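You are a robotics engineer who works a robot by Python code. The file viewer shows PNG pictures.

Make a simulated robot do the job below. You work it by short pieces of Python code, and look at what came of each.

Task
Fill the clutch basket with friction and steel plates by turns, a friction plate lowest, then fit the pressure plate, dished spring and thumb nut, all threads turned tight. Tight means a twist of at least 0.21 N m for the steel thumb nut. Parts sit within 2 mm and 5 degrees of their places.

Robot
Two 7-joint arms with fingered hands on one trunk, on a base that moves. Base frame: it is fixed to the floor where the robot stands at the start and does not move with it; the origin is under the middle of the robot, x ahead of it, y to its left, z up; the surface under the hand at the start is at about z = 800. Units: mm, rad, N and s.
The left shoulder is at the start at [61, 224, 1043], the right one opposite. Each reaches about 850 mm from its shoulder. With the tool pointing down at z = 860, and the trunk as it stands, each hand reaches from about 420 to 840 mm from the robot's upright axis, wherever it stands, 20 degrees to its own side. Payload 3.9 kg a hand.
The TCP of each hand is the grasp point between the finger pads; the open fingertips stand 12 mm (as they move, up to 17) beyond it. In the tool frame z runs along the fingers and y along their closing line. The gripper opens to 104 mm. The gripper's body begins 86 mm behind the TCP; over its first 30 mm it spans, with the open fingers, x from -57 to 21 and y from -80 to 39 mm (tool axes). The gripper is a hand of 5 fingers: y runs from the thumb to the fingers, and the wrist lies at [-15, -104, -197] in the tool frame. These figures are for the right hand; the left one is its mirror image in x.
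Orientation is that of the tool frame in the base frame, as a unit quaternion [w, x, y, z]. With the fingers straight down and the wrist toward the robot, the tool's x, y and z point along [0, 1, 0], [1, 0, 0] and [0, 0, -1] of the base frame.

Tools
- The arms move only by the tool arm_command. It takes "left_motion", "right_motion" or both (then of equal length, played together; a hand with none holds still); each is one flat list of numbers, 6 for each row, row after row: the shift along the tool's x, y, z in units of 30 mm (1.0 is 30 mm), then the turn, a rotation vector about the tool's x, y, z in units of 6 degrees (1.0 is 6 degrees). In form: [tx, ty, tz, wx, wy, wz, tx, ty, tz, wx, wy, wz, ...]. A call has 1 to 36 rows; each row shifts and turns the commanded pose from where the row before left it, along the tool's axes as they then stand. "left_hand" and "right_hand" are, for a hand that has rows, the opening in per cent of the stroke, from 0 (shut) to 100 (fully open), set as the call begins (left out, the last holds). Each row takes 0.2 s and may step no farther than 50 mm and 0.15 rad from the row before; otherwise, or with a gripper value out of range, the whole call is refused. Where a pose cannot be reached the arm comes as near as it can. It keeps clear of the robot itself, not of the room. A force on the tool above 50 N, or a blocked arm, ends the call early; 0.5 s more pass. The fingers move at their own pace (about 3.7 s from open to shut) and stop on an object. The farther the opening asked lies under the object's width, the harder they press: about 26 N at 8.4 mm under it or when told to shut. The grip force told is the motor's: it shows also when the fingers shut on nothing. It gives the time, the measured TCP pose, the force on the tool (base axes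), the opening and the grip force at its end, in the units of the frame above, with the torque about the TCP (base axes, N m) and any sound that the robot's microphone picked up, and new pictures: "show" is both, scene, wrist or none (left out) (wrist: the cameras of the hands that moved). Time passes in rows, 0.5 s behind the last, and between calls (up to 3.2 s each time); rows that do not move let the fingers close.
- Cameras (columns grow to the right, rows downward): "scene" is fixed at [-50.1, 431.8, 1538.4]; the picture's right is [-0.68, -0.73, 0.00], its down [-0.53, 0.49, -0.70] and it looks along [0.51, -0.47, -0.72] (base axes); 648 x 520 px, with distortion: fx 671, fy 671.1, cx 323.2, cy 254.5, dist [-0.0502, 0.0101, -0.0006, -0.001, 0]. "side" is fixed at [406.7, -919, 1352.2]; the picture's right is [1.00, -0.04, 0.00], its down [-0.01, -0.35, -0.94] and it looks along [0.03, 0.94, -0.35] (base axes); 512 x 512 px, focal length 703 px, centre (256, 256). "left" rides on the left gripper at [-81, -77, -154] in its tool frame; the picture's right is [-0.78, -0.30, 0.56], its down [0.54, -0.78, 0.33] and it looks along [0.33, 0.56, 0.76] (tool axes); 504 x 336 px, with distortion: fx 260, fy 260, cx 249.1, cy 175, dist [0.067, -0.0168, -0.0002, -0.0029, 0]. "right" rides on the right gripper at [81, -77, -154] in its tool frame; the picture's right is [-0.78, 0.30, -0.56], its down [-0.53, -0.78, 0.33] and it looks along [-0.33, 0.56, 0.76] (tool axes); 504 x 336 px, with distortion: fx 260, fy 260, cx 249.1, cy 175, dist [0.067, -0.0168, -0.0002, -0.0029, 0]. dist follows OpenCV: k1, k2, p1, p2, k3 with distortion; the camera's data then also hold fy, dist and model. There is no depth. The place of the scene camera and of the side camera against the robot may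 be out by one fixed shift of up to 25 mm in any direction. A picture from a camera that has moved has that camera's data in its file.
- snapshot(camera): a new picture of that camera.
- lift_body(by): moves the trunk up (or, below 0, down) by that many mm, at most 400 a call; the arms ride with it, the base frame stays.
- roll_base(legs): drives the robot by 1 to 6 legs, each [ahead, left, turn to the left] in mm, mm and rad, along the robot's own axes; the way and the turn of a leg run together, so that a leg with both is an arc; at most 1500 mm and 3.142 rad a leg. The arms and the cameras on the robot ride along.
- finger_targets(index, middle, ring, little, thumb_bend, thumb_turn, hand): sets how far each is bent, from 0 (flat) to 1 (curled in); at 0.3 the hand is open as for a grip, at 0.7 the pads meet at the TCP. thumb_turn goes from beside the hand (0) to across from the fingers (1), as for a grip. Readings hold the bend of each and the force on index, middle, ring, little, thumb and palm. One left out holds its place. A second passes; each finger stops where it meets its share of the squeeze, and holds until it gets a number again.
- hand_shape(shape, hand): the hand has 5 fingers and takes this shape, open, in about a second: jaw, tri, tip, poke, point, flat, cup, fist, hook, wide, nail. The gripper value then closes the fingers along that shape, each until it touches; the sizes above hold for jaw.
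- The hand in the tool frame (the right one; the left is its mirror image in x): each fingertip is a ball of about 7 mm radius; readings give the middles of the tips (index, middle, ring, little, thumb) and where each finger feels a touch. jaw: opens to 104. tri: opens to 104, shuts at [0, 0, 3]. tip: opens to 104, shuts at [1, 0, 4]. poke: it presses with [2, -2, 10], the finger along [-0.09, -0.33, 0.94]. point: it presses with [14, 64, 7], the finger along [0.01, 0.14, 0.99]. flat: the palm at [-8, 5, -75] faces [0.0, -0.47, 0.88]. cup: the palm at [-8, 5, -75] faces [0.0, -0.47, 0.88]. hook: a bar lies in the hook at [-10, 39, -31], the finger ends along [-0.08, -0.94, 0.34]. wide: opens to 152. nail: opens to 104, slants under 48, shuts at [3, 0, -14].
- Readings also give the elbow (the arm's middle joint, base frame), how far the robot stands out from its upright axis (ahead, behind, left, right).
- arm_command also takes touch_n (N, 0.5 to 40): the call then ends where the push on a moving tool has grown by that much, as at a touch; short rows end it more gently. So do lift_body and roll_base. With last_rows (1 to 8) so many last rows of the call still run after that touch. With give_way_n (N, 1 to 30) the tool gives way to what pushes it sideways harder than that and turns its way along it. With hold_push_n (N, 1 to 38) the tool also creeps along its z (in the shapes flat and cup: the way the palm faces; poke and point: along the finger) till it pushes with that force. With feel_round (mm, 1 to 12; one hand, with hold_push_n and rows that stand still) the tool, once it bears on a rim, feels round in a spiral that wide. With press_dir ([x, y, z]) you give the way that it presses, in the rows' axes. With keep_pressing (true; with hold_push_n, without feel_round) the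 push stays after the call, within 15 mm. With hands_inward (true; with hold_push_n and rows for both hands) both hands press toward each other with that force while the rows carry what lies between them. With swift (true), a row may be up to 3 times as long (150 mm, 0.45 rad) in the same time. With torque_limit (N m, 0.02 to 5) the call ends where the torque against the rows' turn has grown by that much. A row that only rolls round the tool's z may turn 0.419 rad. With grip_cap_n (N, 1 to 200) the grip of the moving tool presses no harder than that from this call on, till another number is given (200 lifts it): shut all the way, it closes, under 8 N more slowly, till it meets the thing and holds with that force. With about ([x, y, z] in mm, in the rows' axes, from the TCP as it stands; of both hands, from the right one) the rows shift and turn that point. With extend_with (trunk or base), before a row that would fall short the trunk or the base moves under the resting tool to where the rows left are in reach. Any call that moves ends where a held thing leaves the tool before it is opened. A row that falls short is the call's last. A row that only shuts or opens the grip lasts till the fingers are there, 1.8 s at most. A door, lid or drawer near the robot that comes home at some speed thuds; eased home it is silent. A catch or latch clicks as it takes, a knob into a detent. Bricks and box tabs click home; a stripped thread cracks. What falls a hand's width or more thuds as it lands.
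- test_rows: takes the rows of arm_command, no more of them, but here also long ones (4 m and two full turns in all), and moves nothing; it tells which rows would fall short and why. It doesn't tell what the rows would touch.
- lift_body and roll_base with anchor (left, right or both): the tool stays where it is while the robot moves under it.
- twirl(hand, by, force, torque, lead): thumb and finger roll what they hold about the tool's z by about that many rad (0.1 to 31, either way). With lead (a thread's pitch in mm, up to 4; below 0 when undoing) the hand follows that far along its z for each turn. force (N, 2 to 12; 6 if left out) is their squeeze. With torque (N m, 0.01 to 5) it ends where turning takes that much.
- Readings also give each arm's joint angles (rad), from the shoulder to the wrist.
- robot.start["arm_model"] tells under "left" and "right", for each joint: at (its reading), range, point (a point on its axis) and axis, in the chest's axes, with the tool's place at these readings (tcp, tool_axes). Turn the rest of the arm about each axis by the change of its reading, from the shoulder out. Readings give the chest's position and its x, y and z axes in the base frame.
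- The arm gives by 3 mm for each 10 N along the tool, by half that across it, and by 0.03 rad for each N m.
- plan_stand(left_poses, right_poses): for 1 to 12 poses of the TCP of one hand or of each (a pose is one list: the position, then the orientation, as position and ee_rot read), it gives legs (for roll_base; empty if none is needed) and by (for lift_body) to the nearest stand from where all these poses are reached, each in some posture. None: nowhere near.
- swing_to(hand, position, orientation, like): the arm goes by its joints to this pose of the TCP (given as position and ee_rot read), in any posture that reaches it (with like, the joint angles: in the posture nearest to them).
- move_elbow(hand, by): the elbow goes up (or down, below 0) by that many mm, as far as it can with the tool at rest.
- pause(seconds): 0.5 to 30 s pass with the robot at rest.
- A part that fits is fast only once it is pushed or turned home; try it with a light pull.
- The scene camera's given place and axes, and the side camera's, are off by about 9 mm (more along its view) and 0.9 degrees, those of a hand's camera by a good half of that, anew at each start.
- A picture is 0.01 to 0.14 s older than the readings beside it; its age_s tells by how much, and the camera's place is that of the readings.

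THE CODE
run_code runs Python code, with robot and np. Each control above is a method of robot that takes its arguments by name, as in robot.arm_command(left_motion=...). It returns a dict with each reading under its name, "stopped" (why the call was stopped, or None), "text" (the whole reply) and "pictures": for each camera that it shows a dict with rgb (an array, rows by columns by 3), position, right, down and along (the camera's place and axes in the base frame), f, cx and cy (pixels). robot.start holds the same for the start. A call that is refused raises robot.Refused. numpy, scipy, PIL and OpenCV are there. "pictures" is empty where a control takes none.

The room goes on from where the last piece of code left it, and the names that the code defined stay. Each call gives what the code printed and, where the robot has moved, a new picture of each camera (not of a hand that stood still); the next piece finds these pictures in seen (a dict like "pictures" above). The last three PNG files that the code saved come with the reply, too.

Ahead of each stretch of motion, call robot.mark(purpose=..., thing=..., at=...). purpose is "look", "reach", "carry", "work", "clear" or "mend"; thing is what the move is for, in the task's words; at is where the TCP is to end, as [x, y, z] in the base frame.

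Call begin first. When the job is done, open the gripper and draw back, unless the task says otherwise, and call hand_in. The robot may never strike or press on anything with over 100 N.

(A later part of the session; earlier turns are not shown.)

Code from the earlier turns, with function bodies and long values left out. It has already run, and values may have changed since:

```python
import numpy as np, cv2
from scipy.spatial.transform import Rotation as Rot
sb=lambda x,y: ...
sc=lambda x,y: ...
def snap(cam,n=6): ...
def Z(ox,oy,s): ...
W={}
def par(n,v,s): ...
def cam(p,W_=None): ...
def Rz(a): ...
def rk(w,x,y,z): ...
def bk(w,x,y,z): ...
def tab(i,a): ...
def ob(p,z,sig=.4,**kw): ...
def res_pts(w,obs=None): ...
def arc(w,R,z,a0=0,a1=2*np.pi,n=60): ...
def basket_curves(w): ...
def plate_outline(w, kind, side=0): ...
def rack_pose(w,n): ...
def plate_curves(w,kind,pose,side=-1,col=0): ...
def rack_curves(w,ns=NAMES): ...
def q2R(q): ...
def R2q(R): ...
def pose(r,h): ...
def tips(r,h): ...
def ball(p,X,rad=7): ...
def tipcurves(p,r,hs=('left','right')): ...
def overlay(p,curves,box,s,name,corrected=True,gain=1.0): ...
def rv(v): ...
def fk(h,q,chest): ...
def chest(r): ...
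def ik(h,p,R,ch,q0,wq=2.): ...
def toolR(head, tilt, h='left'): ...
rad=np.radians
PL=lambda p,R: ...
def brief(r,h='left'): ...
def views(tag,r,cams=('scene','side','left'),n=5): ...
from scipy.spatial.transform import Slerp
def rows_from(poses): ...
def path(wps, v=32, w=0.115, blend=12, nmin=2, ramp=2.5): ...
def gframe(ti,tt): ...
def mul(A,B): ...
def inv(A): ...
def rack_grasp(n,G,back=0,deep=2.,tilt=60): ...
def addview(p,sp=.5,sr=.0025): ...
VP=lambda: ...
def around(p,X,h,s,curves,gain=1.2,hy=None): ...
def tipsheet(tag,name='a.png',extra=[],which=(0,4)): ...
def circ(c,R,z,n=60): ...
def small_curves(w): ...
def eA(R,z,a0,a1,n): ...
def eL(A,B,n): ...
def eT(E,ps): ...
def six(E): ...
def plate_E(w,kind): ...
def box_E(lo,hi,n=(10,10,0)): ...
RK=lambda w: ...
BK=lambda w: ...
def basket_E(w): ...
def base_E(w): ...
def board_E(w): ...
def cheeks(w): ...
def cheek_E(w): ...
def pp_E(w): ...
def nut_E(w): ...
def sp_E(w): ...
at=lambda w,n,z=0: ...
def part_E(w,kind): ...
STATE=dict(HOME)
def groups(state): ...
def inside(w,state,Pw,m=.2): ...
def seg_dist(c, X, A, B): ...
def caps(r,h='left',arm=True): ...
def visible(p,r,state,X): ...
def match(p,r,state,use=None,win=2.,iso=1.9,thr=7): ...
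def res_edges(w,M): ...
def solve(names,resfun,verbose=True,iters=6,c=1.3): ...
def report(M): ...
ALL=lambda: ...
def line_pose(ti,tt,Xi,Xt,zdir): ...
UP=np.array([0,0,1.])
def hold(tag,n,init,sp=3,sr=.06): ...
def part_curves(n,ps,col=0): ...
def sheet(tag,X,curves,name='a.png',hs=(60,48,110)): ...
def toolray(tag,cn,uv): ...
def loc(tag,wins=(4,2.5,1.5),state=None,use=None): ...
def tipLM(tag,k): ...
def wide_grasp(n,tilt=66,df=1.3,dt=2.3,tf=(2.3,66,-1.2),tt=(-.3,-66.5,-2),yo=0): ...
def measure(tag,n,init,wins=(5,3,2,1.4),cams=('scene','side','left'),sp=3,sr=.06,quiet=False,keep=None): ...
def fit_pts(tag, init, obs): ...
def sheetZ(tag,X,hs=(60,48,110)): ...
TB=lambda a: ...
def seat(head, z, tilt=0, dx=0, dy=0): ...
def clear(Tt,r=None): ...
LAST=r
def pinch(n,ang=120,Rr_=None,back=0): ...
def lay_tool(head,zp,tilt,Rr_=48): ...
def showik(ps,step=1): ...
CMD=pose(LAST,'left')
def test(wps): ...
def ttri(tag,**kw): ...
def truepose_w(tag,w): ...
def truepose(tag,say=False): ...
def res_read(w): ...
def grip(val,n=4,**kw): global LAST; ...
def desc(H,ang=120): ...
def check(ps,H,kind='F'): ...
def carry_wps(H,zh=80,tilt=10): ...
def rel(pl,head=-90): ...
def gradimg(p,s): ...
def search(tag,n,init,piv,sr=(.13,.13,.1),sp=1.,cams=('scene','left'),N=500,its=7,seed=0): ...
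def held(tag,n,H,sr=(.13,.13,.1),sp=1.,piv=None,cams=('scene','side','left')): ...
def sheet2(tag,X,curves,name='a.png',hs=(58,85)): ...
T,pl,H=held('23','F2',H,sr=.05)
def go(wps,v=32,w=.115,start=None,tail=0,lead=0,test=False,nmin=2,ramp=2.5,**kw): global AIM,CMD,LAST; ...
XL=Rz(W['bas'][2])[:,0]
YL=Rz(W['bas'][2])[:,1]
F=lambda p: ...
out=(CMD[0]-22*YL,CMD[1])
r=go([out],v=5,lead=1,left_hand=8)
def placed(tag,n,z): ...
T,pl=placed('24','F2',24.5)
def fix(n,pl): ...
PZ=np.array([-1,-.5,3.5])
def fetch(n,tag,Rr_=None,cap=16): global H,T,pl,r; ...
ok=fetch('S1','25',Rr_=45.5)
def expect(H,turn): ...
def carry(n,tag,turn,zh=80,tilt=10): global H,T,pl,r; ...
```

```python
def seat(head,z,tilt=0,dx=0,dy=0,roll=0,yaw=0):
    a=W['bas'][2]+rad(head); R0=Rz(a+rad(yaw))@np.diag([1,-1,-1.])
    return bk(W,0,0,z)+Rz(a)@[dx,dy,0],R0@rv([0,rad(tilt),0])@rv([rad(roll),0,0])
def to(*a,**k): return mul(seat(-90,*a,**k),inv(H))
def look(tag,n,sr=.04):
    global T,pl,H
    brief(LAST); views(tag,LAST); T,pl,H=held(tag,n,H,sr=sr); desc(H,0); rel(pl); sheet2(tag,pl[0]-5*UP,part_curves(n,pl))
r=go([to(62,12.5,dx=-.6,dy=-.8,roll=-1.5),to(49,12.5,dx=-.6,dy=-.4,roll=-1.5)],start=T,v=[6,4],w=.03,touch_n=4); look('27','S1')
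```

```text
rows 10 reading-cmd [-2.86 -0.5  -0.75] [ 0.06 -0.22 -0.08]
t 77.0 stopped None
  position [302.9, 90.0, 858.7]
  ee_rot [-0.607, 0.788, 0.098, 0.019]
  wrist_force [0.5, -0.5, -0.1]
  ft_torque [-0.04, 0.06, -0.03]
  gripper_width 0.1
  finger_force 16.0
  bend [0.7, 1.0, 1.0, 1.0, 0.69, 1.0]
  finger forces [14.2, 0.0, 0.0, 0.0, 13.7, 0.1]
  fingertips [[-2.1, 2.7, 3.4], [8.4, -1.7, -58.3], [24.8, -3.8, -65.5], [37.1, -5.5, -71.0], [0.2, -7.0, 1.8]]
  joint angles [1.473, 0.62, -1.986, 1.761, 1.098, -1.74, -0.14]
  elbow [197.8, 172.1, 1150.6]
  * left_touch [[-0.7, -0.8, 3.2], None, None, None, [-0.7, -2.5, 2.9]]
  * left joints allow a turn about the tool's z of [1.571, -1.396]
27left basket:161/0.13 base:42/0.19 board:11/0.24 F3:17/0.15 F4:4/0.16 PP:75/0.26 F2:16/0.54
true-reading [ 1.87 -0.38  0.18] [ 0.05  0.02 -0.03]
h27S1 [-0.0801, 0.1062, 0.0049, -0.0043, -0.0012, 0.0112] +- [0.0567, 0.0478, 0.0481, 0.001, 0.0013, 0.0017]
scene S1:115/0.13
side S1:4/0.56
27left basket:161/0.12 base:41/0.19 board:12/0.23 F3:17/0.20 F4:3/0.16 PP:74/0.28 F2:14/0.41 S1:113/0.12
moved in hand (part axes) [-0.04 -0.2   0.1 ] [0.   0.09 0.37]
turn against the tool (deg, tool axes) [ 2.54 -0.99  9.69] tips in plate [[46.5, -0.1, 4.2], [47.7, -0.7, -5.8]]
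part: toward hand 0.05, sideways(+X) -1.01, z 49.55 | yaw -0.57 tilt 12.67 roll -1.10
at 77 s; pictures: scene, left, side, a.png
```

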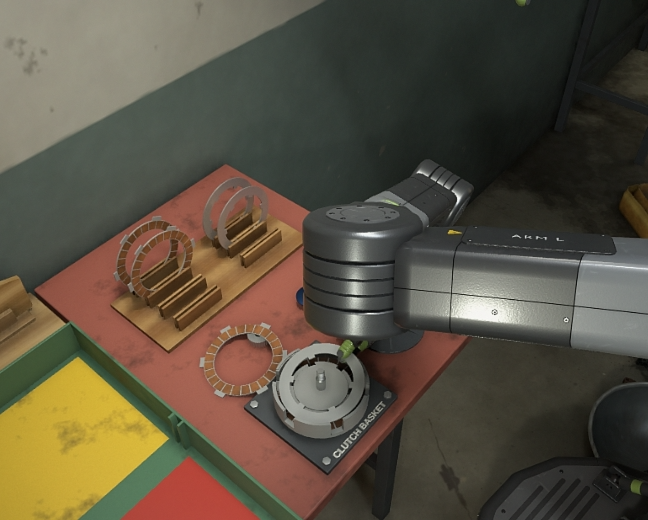

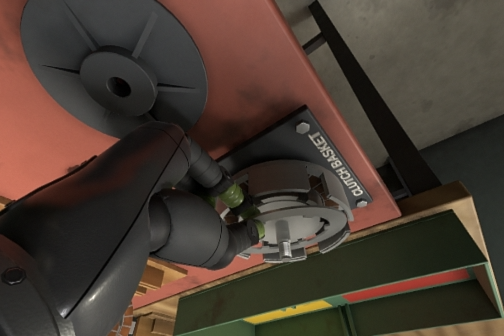

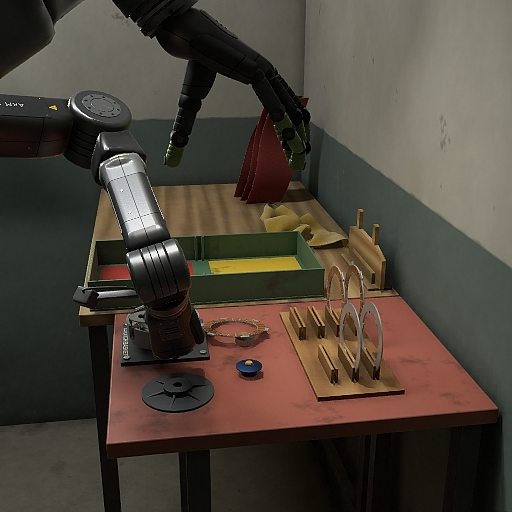

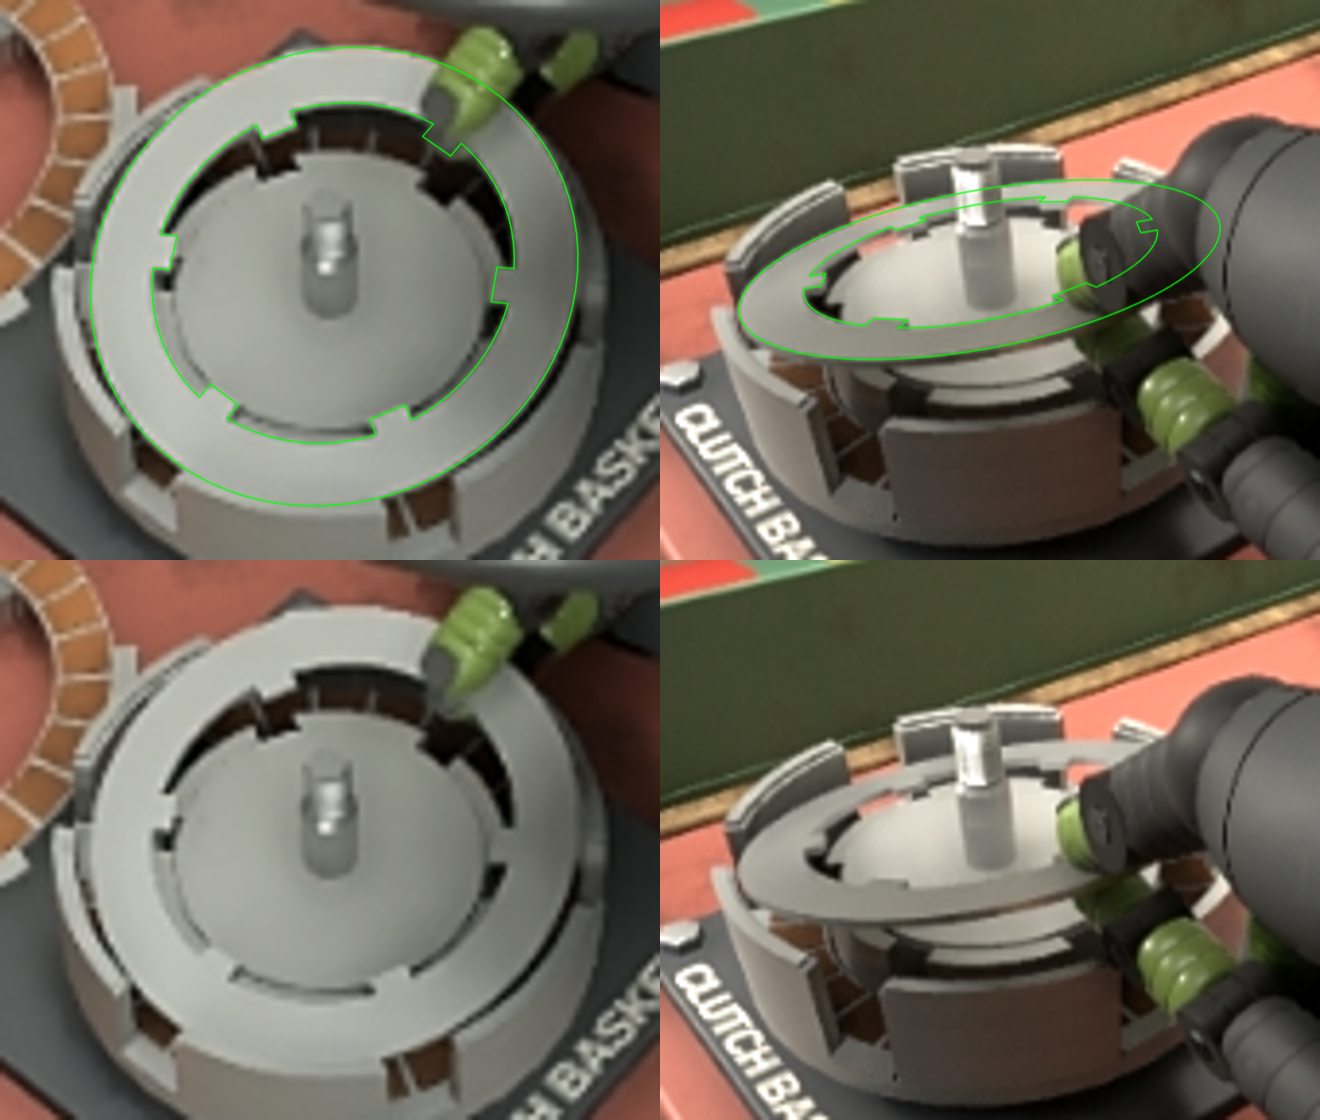

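```python
r=go([to(49,12.5,dx=-.8,dy=0,roll=-1.2),to(40.5,12.5,dx=-.75,dy=0,roll=-1.2)],start=T,v=[1,2.5],w=.03,touch_n=4); look('28','S1')
```

```text
rows 8 reading-cmd [-1.52  0.65  0.46] [ 0.25  0.07 -0.16]
t 78.9 stopped None
  position [305.6, 92.1, 850.7]
  ee_rot [-0.61, 0.786, 0.099, 0.014]
  wrist_force [-0.6, 0.6, -1.1]
  ft_torque [-0.04, 0.03, 0.0]
  gripper_width 0.1
  finger_force 15.9
  bend [0.7, 1.0, 1.0, 1.0, 0.69, 1.0]
  finger forces [14.5, 0.1, 0.0, 0.0, 13.9, 0.1]
  fingertips [[-2.1, 2.7, 3.4], [8.4, -1.7, -58.3], [24.8, -3.8, -65.5], [37.1, -5.5, -71.0], [0.1, -8.5, 1.9]]
  joint angles [1.454, 0.609, -1.988, 1.726, 1.093, -1.728, -0.147]
  elbow [202.0, 167.0, 1146.0]
  * left_touch [[-1.5, -1.0, 3.9], None, None, None, [-1.0, -2.9, 3.2]]
  * left joints allow a turn about the tool's z of [1.571, -1.396]
28left basket:152/0.11 base:43/0.14 board:12/0.17 F3:14/0.24 PP:77/0.29 F2:10/0.25
true-reading [ 1.34 -1.54 -0.68] [-0.09  0.02 -0.02]
h28S1 [-0.1694, -0.2861, 0.1533, -0.0035, 0.0028, 0.0001] +- [0.0596, 0.0563, 0.0543, 0.0011, 0.0014, 0.002]
scene S1:86/0.09
side S1:3/0.28
28left basket:151/0.10 base:41/0.14 board:12/0.19 F3:13/0.22 F4:1/0.12 PP:72/0.22 F2:9/0.26 S1:91/0.12
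moved in hand (part axes) [0.02 0.13 0.04] [-0.04  0.18 -0.2 ]
turn against the tool (deg, tool axes) [ 2.37 -1.2   9.72] tips in plate [[46.5, -0.1, 4.3], [47.6, -0.3, -7.2]]
part: toward hand -0.59, sideways(+X) 0.65, z 40.90 | yaw 0.20 tilt 12.60 roll -1.59
at 79 s; pictures: scene, left, side, a.png
```

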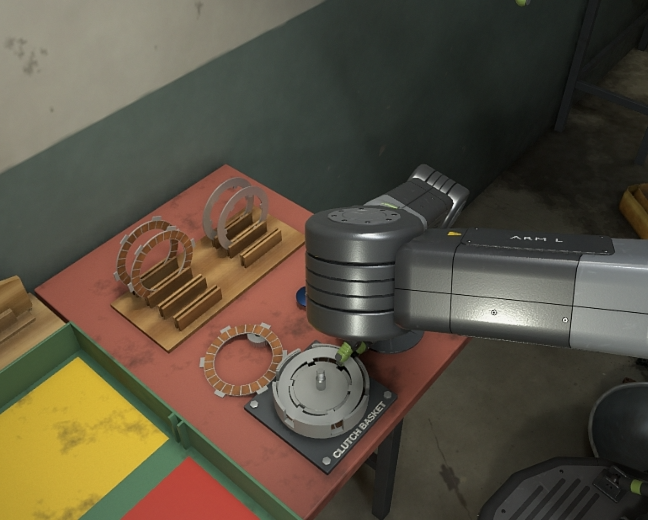

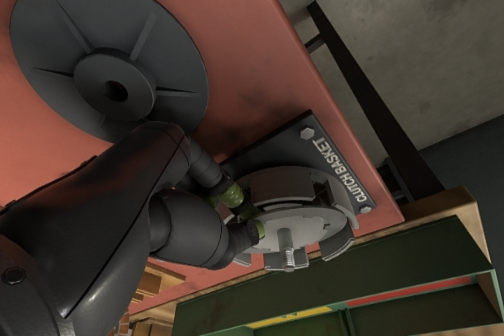

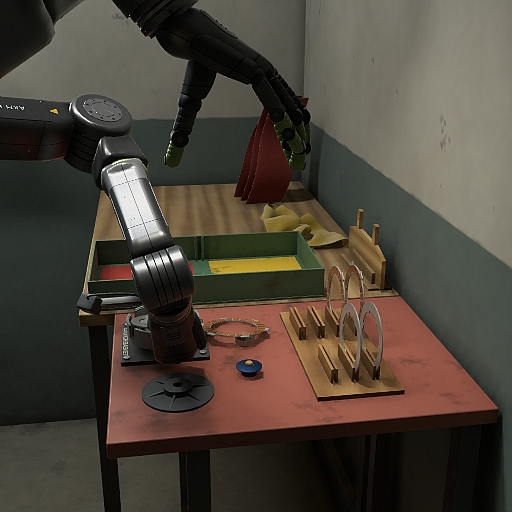

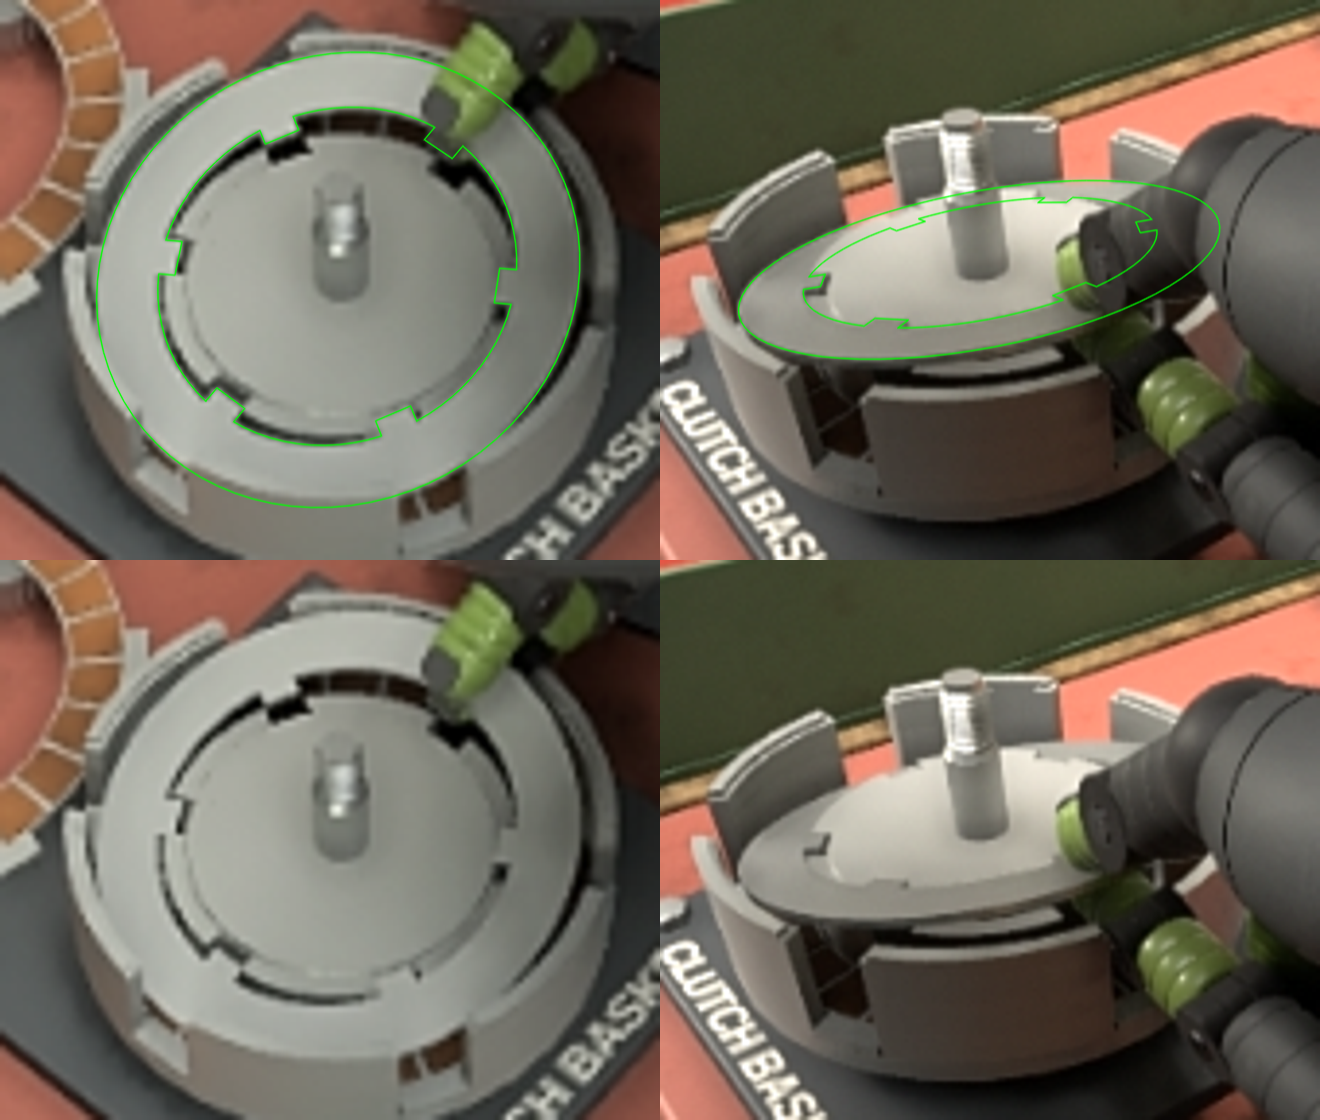

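```python
def release(n,tag,z,op=6,rise=1.,side=0,back=22):
    global T,pl,r
    out=(CMD[0]-back*YL+rise*UP+side*XL,CMD[1])
    robot.mark(purpose='clear',thing='steel plate' if n[0]=='S' else 'friction plate',at=F(out[0]))
    r=go([(CMD[0]-4*YL+rise*UP+side*XL,CMD[1]),out],v=[3,5],lead=1,left_hand=op); brief(r); views(tag,r)
    T,pl=placed(tag,n,z)
release('S1','29',26.9,side=-.6)
```

```text
rows 9 reading-cmd [-2.91  1.16 -0.14] [ 0.26  0.05 -0.32]
t 82.9 stopped None
  position [306.3, 70.7, 851.1]
  ee_rot [-0.61, 0.786, 0.098, 0.015]
  wrist_force [-0.1, -1.4, -0.6]
  ft_torque [-0.01, 0.0, -0.01]
  gripper_width 6.8
  finger_force 0.0
  bend [0.66, 0.93, 0.95, 0.97, 0.67, 1.0]
  finger forces [0.0, 0.0, 0.0, 0.0, 0.0, 0.0]
  fingertips [[-1.0, 9.6, 3.3], [8.2, -4.2, -47.3], [25.2, -6.9, -55.8], [36.5, -7.5, -62.0], [-0.2, -10.7, 2.6]]
  joint angles [1.456, 0.55, -1.99, 1.702, 1.122, -1.738, -0.119]
  elbow [209.1, 153.6, 1146.3]
  * left joints allow a turn about the tool's z of [1.571, -1.396]
29left basket:213/0.11 base:46/0.16 board:14/0.16 F3:12/0.38 F4:9/0.35 PP:68/0.22 F1:7/0.59 F2:17/0.48
true-reading [ 2.09 -0.62 -0.85] [-0.06  0.04  0.07]
h29S1 [-0.1701, -0.0927, 0.2738, -0.0006, -0.0052, -0.0072] +- [0.0744, 0.0767, 0.1023, 0.0031, 0.0034, 0.0064]
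scene S1:75/0.05
side S1:3/0.10
29left basket:211/0.11 base:45/0.17 board:14/0.19 F3:12/0.38 F4:9/0.36 PP:64/0.20 F1:7/0.56 F2:16/0.43 S1:18/0.12
part: toward hand 0.07, sideways(+X) -0.18, z 27.17 | yaw -0.41 tilt 0.07 roll 0.29
at 83 s; pictures: scene, left, side, a.png
```

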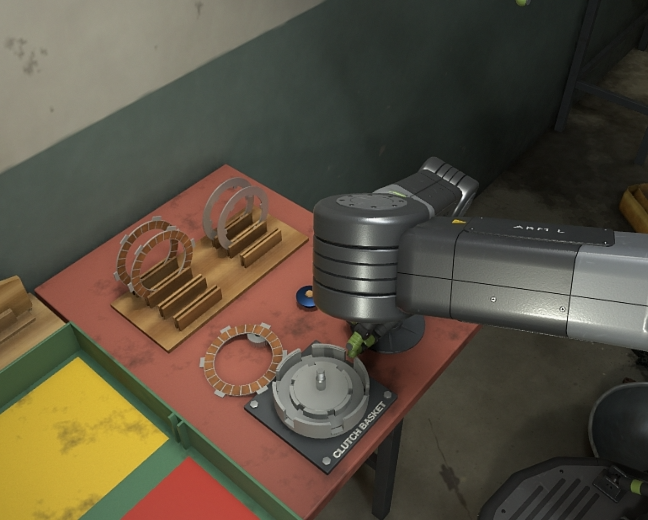

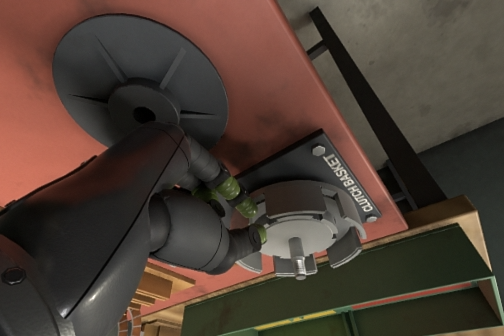

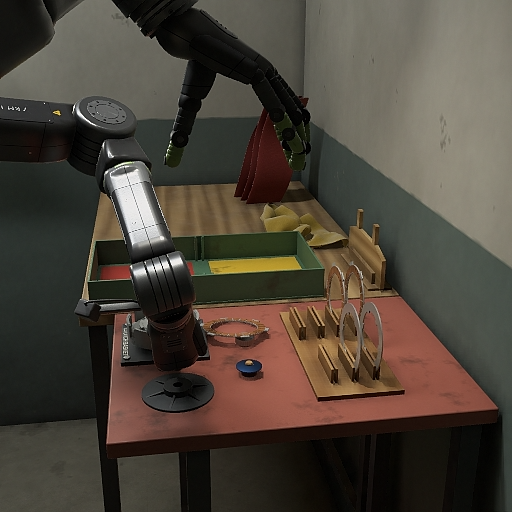

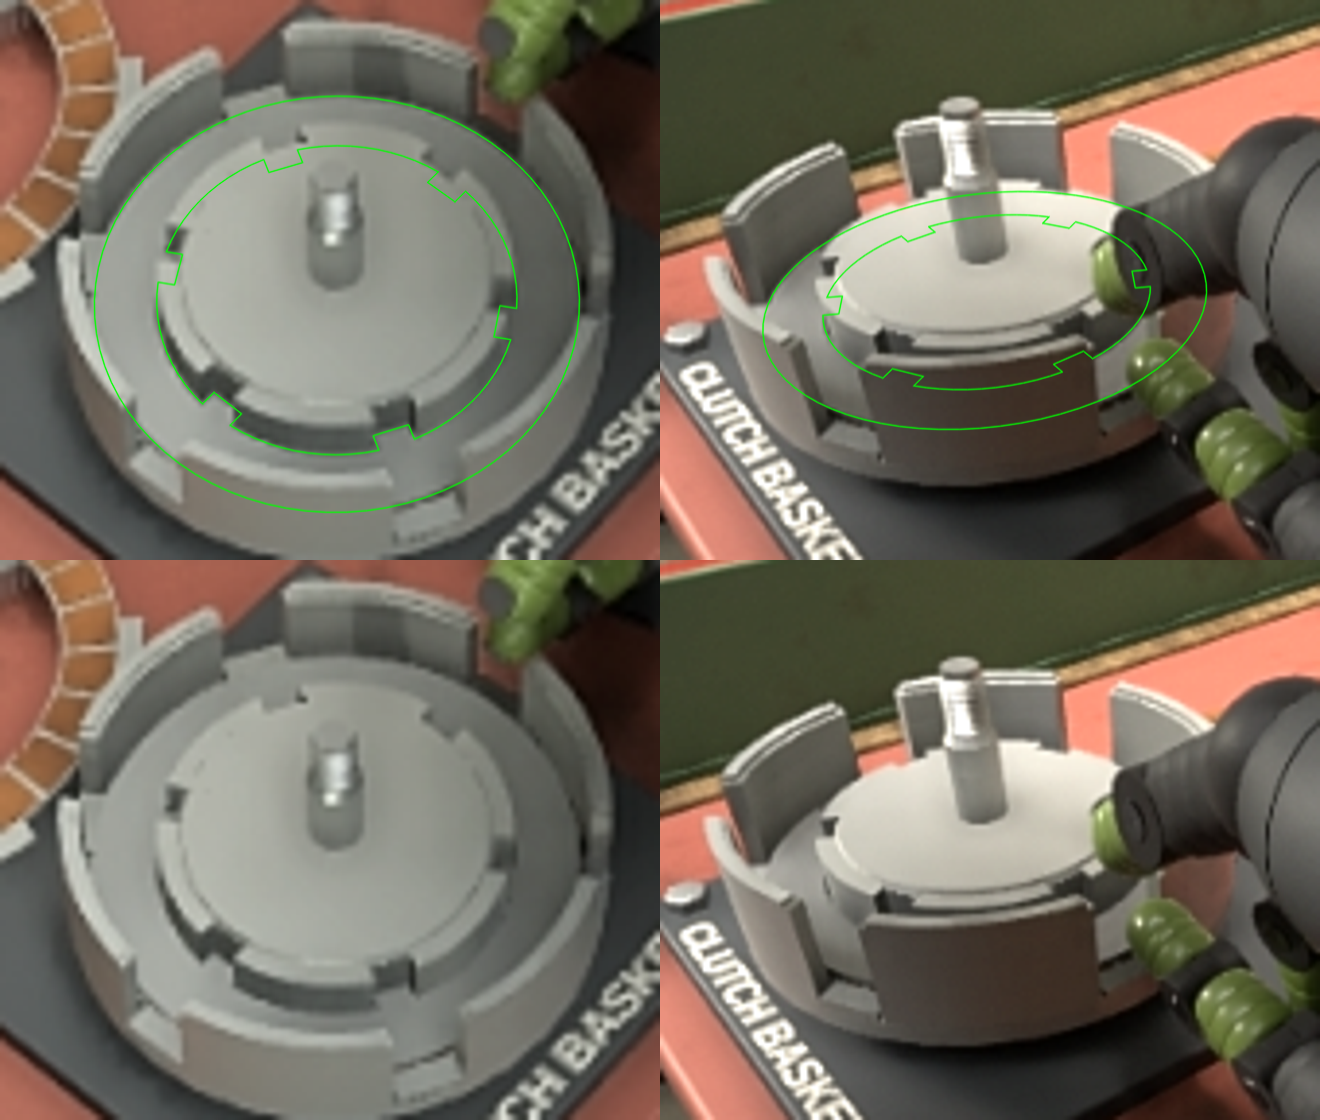

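```python
fix('S1',seat(-90,27.0,dy=-.2)); PZ=np.array([-.4,-.5,3.5])
_brief=brief
def brief(r,h='left'):
    print('t',r.get('clock'),'stopped',r['stopped'],'| F',r[h+'_wrist_force'],r.get(h+'_mean force'),'| w',r[h+'_gripper_width'],'ff',r[h+'_finger forces'],'| q',r[h+'_joint angles'],[(k,r[k]) for k in r if 'sound' in k or 'short' in k or 'heard' in k])
if fetch('F3','30'): carry('F3','31',[3,-2,10],zh=74)
```

```text
rows 21 reading-cmd [0.08 0.09 0.31] [-0.07 -0.07 -0.18]
30aleft board:54/0.13 F3:101/0.30 F4:80/0.17 S2:110/0.15 S3:105/0.15
true-reading [-0.84 -0.04 -0.84] [-0.05 -0.02  0.16]
tips in plate [[50.2, 0.8, 15.1], [50.4, -0.7, -17.1]]
t 89.1 stopped None | F [0.7, 0.3, 0.6] [0.13, -0.09, 0.03] | w 0.0 ff [14.2, 0.0, 0.0, 0.1, 13.9, 0.0] | q [1.454, 0.518, -1.635, 0.887, 0.785, -1.107, 0.567] []
30left board:46/0.09 F4:82/0.13 S2:112/0.12 S3:107/0.11
true-reading [-0.75  0.03 -0.95] [-0.03 -0.01  0.15]
h30F3 [-0.222, -0.3706, 0.2189, -0.0014, -0.0074, -0.0006] +- [0.0483, 0.0776, 0.0994, 0.0024, 0.0016, 0.0009]
scene F3:88/0.27
side F3:35/0.22
30left board:47/0.09 F3:111/0.26 F4:85/0.14 S2:110/0.12 S3:108/0.11
moved in hand (part axes) [ 1.22  0.49 -0.95] [ 0.03  0.52 -0.97]
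turn against the tool (deg, tool axes) [-0.44 -0.84 -0.02] tips in plate [[47.7, 1.7, 5.7], [50.5, -0.1, -6.4]]
rows 24 reading-cmd [-1.25  0.46 -0.22] [ 0.14 -0.04 -0.05]
t 94.4 stopped None | F [-0.7, -0.3, -0.2] None | w 0.0 ff [14.9, 0.1, 0.0, 0.0, 14.5, 0.1] | q [1.496, 0.607, -1.977, 1.789, 1.094, -1.805, -0.115] []
31left basket:178/0.11 base:46/0.10 board:4/0.23 F4:10/0.21 PP:77/0.19 F1:2/1.19 F2:20/0.64 S1:16/0.13
true-reading [ 1.02 -1.29 -1.86] [-0.08  0.04  0.04]
h31F3 [0.3018, -0.3586, 0.1229, -0.0045, -0.0041, 0.0005] +- [0.056, 0.0565, 0.0507, 0.0011, 0.0011, 0.0012]
scene F3:121/0.38
side F3:5/0.13
31left basket:171/0.12 base:45/0.09 board:4/0.19 F4:11/0.26 PP:77/0.19 F1:2/1.14 F2:17/0.51 S1:15/0.11 F3:188/0.22
moved in hand (part axes) [-0.65 -2.51 -1.2 ] [ 2.54 -2.    2.8 ]
turn against the tool (deg, tool axes) [4.79 1.03 7.56] tips in plate [[48.9, 1.2, 5.4], [50.5, 1.0, -7.0]]
part: toward hand -0.09, sideways(+X) 2.20, z 73.03 | yaw -2.82 tilt 7.89 roll 3.00
at 94 s; pictures: scene, left, side, a.png
```

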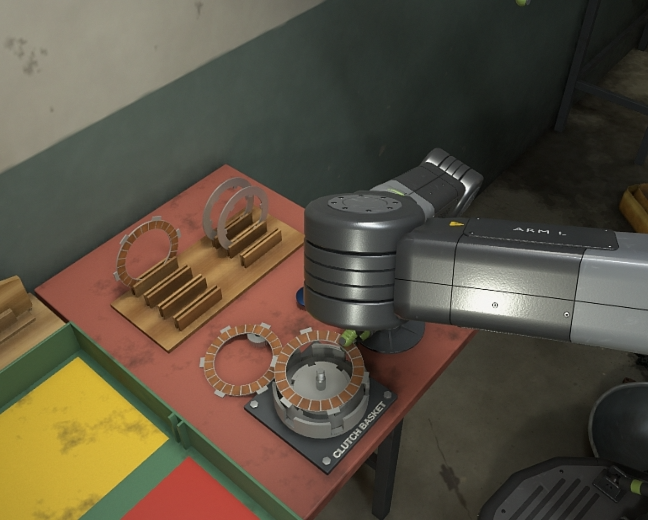

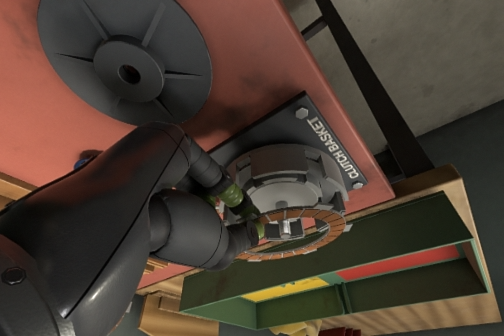

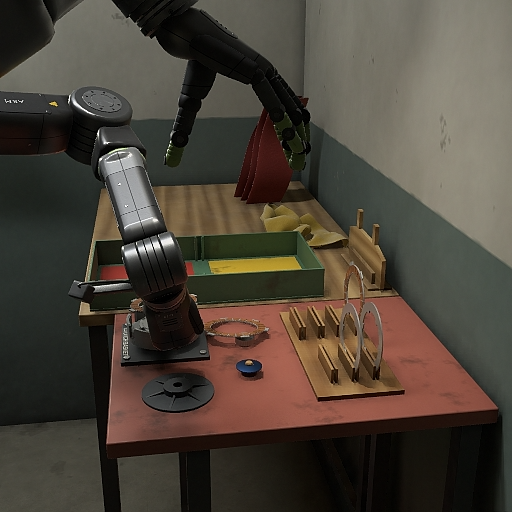

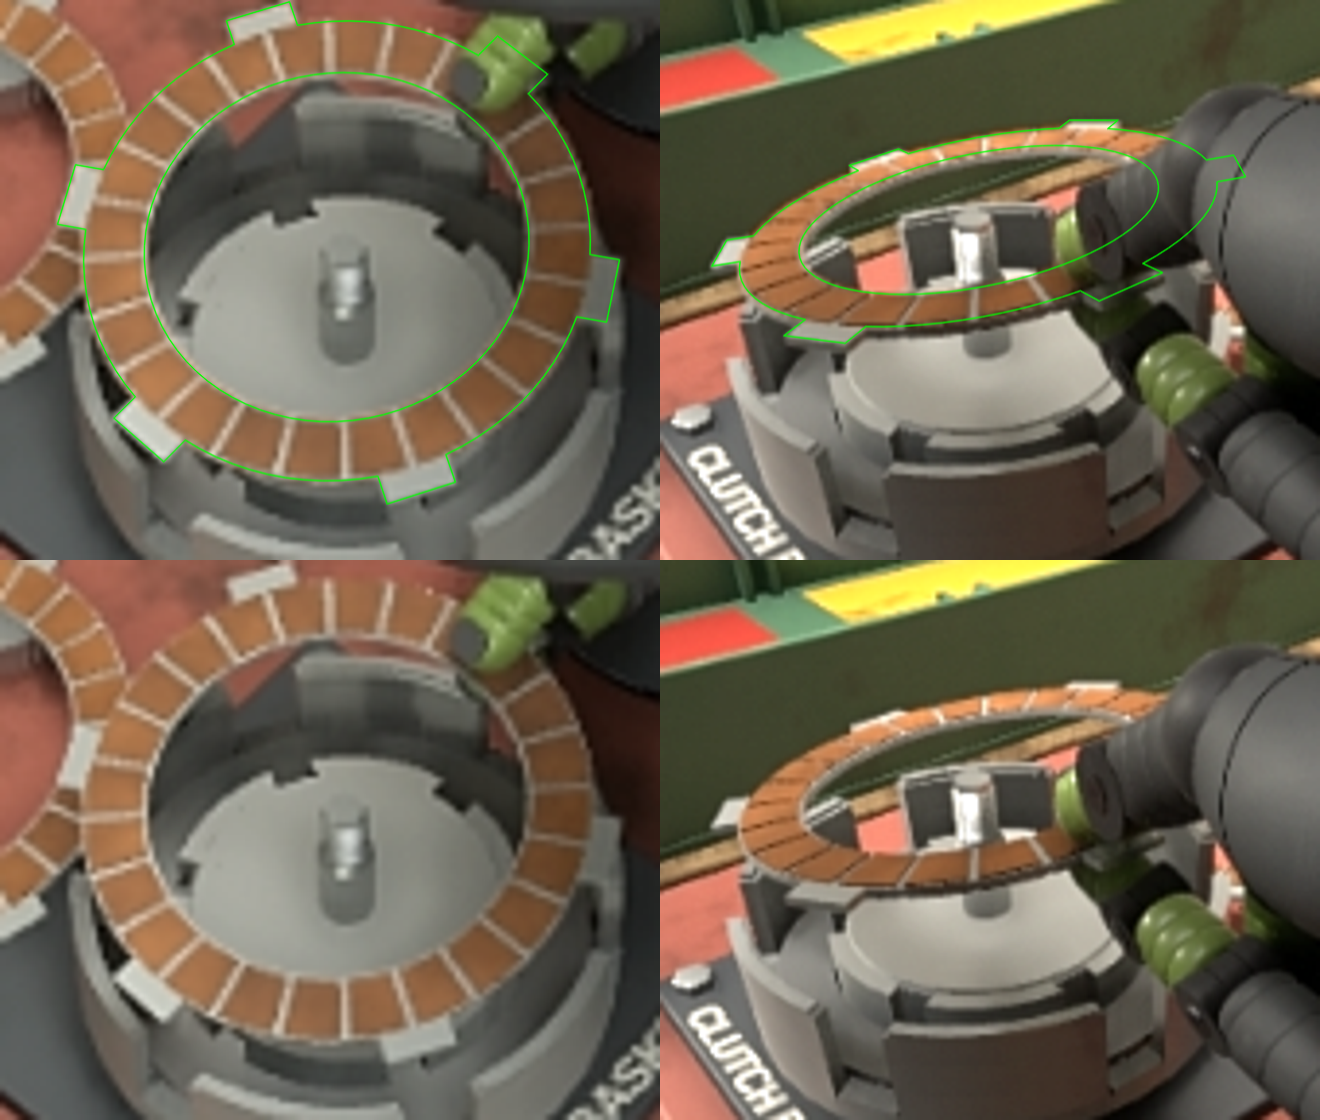

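```python
def rel(pl,head=-90):
    s=seat(head,0); d=(pl[0]-s[0])@Rz(W['bas'][2]+rad(head)); a=Rot.from_matrix(s[1].T@pl[1]).as_euler('ZYX',degrees=True)
    print('part: toward hand %.2f, sideways(+X) %.2f, z %.2f | yaw %.2f tilt %.2f roll %.2f'%(*d,-a[0],a[1],a[2])); return np.r_[d,-a[0],a[1],a[2]]
def lower_F(n,tag,zc=43.5,tilt=10):
    global r
    r=go([to(61.5,tilt)],start=T,v=6,w=.03); look(tag+'a',n); e=rel(pl)
    if np.abs(e[[0,1,3]]).max()>1.5: return False
    r=go([to(60,tilt),to(zc,tilt)],start=T,v=[1.5,3.5],w=.03,touch_n=4); look(tag+'b',n); e=rel(pl)
    return (not r['stopped']) and np.abs(e[[0,1,3]]).max()<1.1 and abs(e[2]-zc)<1.3 and abs(e[4]-tilt)<1.3 and abs(e[5])<2
ok=lower_F('F3','32'); print(ok)
if ok: release('F3','33',29.3)
```

```text
rows 6 reading-cmd [-1.29 -0.02 -0.9 ] [ 0.11 -0.13 -0.05]
t 95.8 stopped None | F [-0.2, 0.7, 0.2] None | w 0.0 ff [15.0, 0.0, 0.0, 0.1, 14.5, 0.0] | q [1.477, 0.611, -1.953, 1.735, 1.143, -1.78, -0.152] []
32aleft basket:127/0.13 base:46/0.14 board:3/0.27 F4:1/0.10 PP:77/0.22 F2:9/0.59 S1:13/0.19
true-reading [ 1.12 -1.16 -0.02] [ 0.16 -0.22 -0.2 ]
h32aF3 [0.5676, -0.3116, 0.1193, 0.0022, 0.0049, 0.0022] +- [0.0593, 0.0601, 0.0589, 0.0012, 0.0012, 0.0012]
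scene F3:114/0.40
side F3:16/0.53
32aleft basket:129/0.14 base:45/0.16 board:3/0.12 PP:77/0.19 F2:10/0.57 S1:13/0.23 F3:185/0.25
moved in hand (part axes) [ 0.14 -0.4   0.  ] [-0.25 -0.11  0.26]
turn against the tool (deg, tool axes) [4.89 1.29 7.82] tips in plate [[48.8, 1.4, 5.3], [50.4, 1.2, -7.1]]
part: toward hand 0.45, sideways(+X) 0.69, z 62.82 | yaw -0.59 tilt 9.73 roll 0.20
part: toward hand 0.45, sideways(+X) 0.69, z 62.82 | yaw -0.59 tilt 9.73 roll 0.20
rows 9 reading-cmd [-1.54 -0.5  -1.02] [ 0.17  0.16 -0.11]
t 97.7 stopped None | F [0.8, -0.1, -0.7] None | w 0.0 ff [15.6, 0.0, 0.0, 0.0, 14.8, 0.0] | q [1.436, 0.599, -1.958, 1.695, 1.126, -1.749, -0.15] []
32bleft basket:148/0.12 base:42/0.23 board:14/0.13 PP:68/0.23 F1:1/0.84 F2:11/0.57 S1:1/0.83
true-reading [ 0.53 -0.84 -0.48] [-0.14  0.04 -0.06]
h32bF3 [0.066, -0.4406, 0.7225, -0.0118, -0.003, -0.0019] +- [0.0715, 0.0741, 0.0601, 0.0012, 0.0013, 0.0014]
scene F3:74/0.28
side F3:7/0.37
32bleft basket:147/0.12 base:42/0.24 board:14/0.12 PP:66/0.22 F1:1/0.85 F2:6/0.55 S1:1/0.79 F3:117/0.24
moved in hand (part axes) [ 0.38 -0.38 -0.12] [ 0.51 -0.22  0.63]
turn against the tool (deg, tool axes) [5.06 1.96 7.34] tips in plate [[48.4, 1.3, 5.2], [50.0, 1.0, -7.2]]
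part: toward hand 0.56, sideways(+X) -0.75, z 42.99 | yaw -0.42 tilt 9.92 roll -0.01
part: toward hand 0.56, sideways(+X) -0.75, z 42.99 | yaw -0.42 tilt 9.92 roll -0.01
True
rows 9 reading-cmd [-1.63  1.43 -0.82] [ 0.17  0.23 -0.2 ]
t 100.9 stopped None | F [0.5, 0.3, -0.1] None | w 5.7 ff [0.1, 0.0, 0.1, 0.1, 0.0, 0.0] | q [1.428, 0.545, -1.939, 1.669, 1.143, -1.772, -0.131] []
33left basket:203/0.13 base:49/0.22 board:15/0.11 F4:4/0.49 PP:57/0.27 F1:16/0.47 F2:7/0.56 S1:3/0.25
true-reading [ 0.59 -1.92 -1.49] [-0.12 -0.07  0.01]
h33F3 [-0.0309, -0.1578, -0.0075, 0.0039, -0.0033, -0.001] +- [0.0869, 0.0911, 0.0755, 0.0019, 0.0019, 0.0019]
scene F3:76/0.35
side F3:4/0.28
33left basket:207/0.13 base:48/0.22 board:16/0.15 F4:4/0.58 PP:55/0.24 F1:12/0.45 F2:3/0.62 S1:3/0.18 F3:46/0.20
part: toward hand 0.15, sideways(+X) -0.05, z 29.29 | yaw -0.06 tilt -0.20 roll 0.21
at 101 s; pictures: scene, left, side, a.png
```

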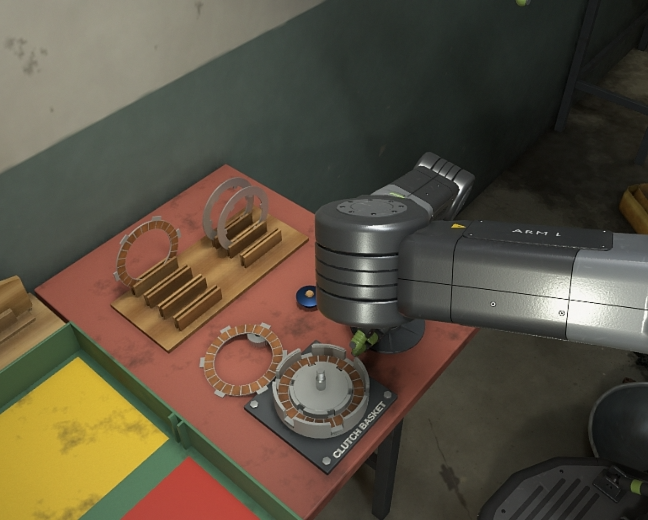

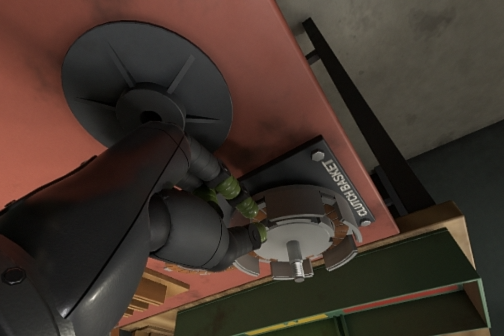

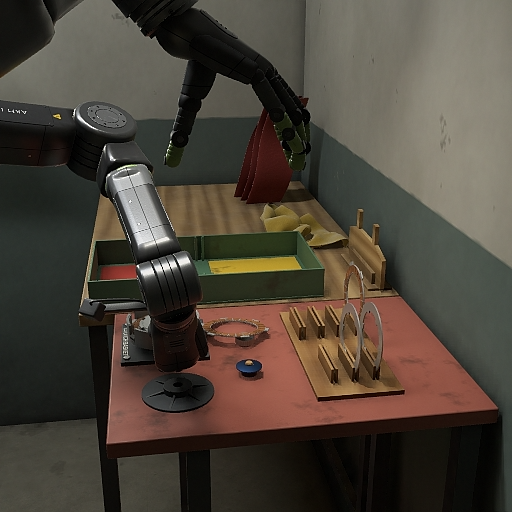

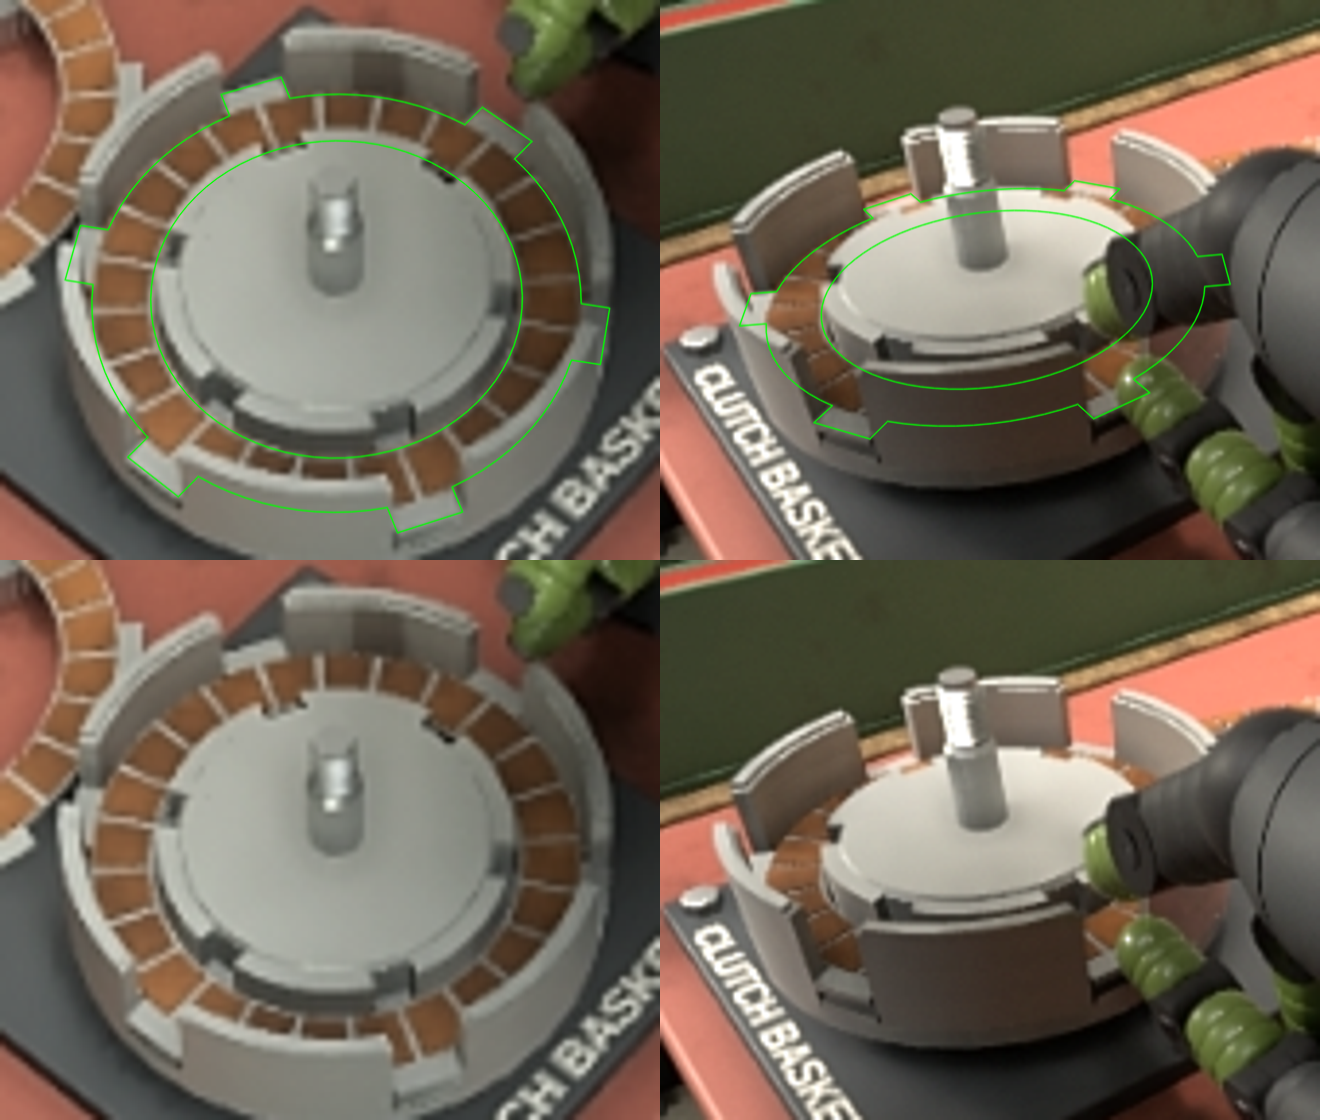

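```python
fix('F3',seat(-90,29.3)); PZ=np.array([-.2,-.5,3.5])
if fetch('S2','34',Rr_=45.5):
    carry('S2','35',[2.7,-1,9],zh=75,tilt=11); e=rel(pl)
    if np.abs(e[[0,1,3]]).max()<5:
        r=go([to(62,11,dx=-.7,dy=-.2,roll=-.5),to(49,11,dx=-.7,dy=0,roll=-.5)],start=T,v=[6,4],w=.03,touch_n=4); look('36','S2')
```

```text
rows 21 reading-cmd [-1.44 -0.61 -0.1 ] [ 0.08  0.08 -0.19]
34aleft board:65/0.16 S2:69/0.11 S3:57/0.10
true-reading [ 0.52  0.38 -0.2 ] [-0.02  0.14  0.14]
tips in plate [[45.1, -0.7, 14.9], [46.1, -0.6, -16.3]]
t 107.2 stopped None | F [0.0, 0.3, -0.2] [0.05, 0.03, 0.27] | w 0.0 ff [14.0, 0.0, 0.1, 0.1, 14.0, 0.0] | q [1.447, 0.251, -1.662, 0.84, 0.747, -1.257, 0.74] []
34left board:68/0.14 F4:16/0.80 S3:45/0.11
true-reading [ 0.56  0.63 -0.52] [-0.23  0.17  0.16]
h34S2 [-0.2502, -0.2886, -0.5371, -0.0137, 0.0158, 0.0001] +- [0.0532, 0.0729, 0.1037, 0.0032, 0.0021, 0.0011]
scene S2:74/0.09
side S2:27/0.37
34left board:67/0.13 F4:14/0.75 S2:90/0.10 S3:47/0.11
moved in hand (part axes) [ 1.09  0.38 -0.07] [-0.02 -0.06 -0.38]
turn against the tool (deg, tool axes) [-0.1  -0.48 -0.12] tips in plate [[44.3, 1.3, 5.7], [45.4, -1.0, -6.0]]
rows 23 reading-cmd [-2.09  0.47 -0.46] [ 0.02  0.03 -0.25]
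t 112.1 stopped None | F [-0.4, 0.7, 0.3] None | w 0.0 ff [14.7, 0.0, 0.1, 0.1, 14.1, 0.0] | q [1.485, 0.634, -1.941, 1.789, 1.101, -1.815, -0.147] []
35left basket:163/0.13 base:44/0.19 board:4/0.12 PP:80/0.23 SP:6/0.22 F2:2/0.62 S1:8/0.44 F3:26/0.45
true-reading [ 1.84 -1.26 -0.93] [-0.04 -0.11  0.1 ]
h35S2 [-0.0495, 0.3306, -0.1367, 0.0025, 0.0001, 0.0113] +- [0.0504, 0.0437, 0.0499, 0.0012, 0.0013, 0.0017]
scene S2:136/0.10
side S2:10/0.08
35left basket:152/0.12 base:44/0.19 board:4/0.16 PP:82/0.24 SP:6/0.23 F2:2/0.60 S1:8/0.40 F3:28/0.37 S2:133/0.11
moved in hand (part axes) [-0.24 -1.55  2.79] [4.79 2.47 1.32]
turn against the tool (deg, tool axes) [0.17 0.24 4.21] tips in plate [[43.9, 0.3, 3.9], [45.7, -0.2, -6.2]]
part: toward hand 1.08, sideways(+X) 1.34, z 70.85 | yaw -1.62 tilt 13.44 roll 5.17
part: toward hand 1.08, sideways(+X) 1.34, z 70.85 | yaw -1.62 tilt 13.44 roll 5.17
rows 10 reading-cmd [-0.98  0.07 -0.47] [0.01 0.1  0.06]
t 114.7 stopped None | F [1.6, -0.7, 0.1] None | w 0.0 ff [16.2, 0.1, 0.0, 0.1, 14.2, 0.1] | q [1.429, 0.581, -1.957, 1.667, 1.134, -1.813, -0.22] []
36left basket:159/0.13 base:41/0.32 board:9/0.18 PP:66/0.39 F2:6/0.69 S1:2/0.41 F3:22/0.39
true-reading [ 0.13 -0.4  -1.15] [-0.22 -0.28  0.01]
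h36S2 [0.0937, 0.094, 0.1375, 0.0014, -0.0038, 0.0055] +- [0.0595, 0.0531, 0.0517, 0.0011, 0.0014, 0.002]
scene S2:88/0.11
side S2:2/0.26
36left basket:153/0.13 base:42/0.27 board:10/0.14 PP:60/0.30 F2:4/0.62 S1:2/0.40 F3:13/0.22 S2:112/0.10
moved in hand (part axes) [ 0.01 -0.55  0.  ] [-0.19  0.1   0.48]
turn against the tool (deg, tool axes) [0.06 0.71 4.41] tips in plate [[43.9, 0.5, 3.9], [45.7, 0.0, -6.1]]
part: toward hand -1.21, sideways(+X) -0.13, z 48.59 | yaw -0.33 tilt 11.30 roll -0.48
at 115 s; pictures: scene, left, side, a.png
```

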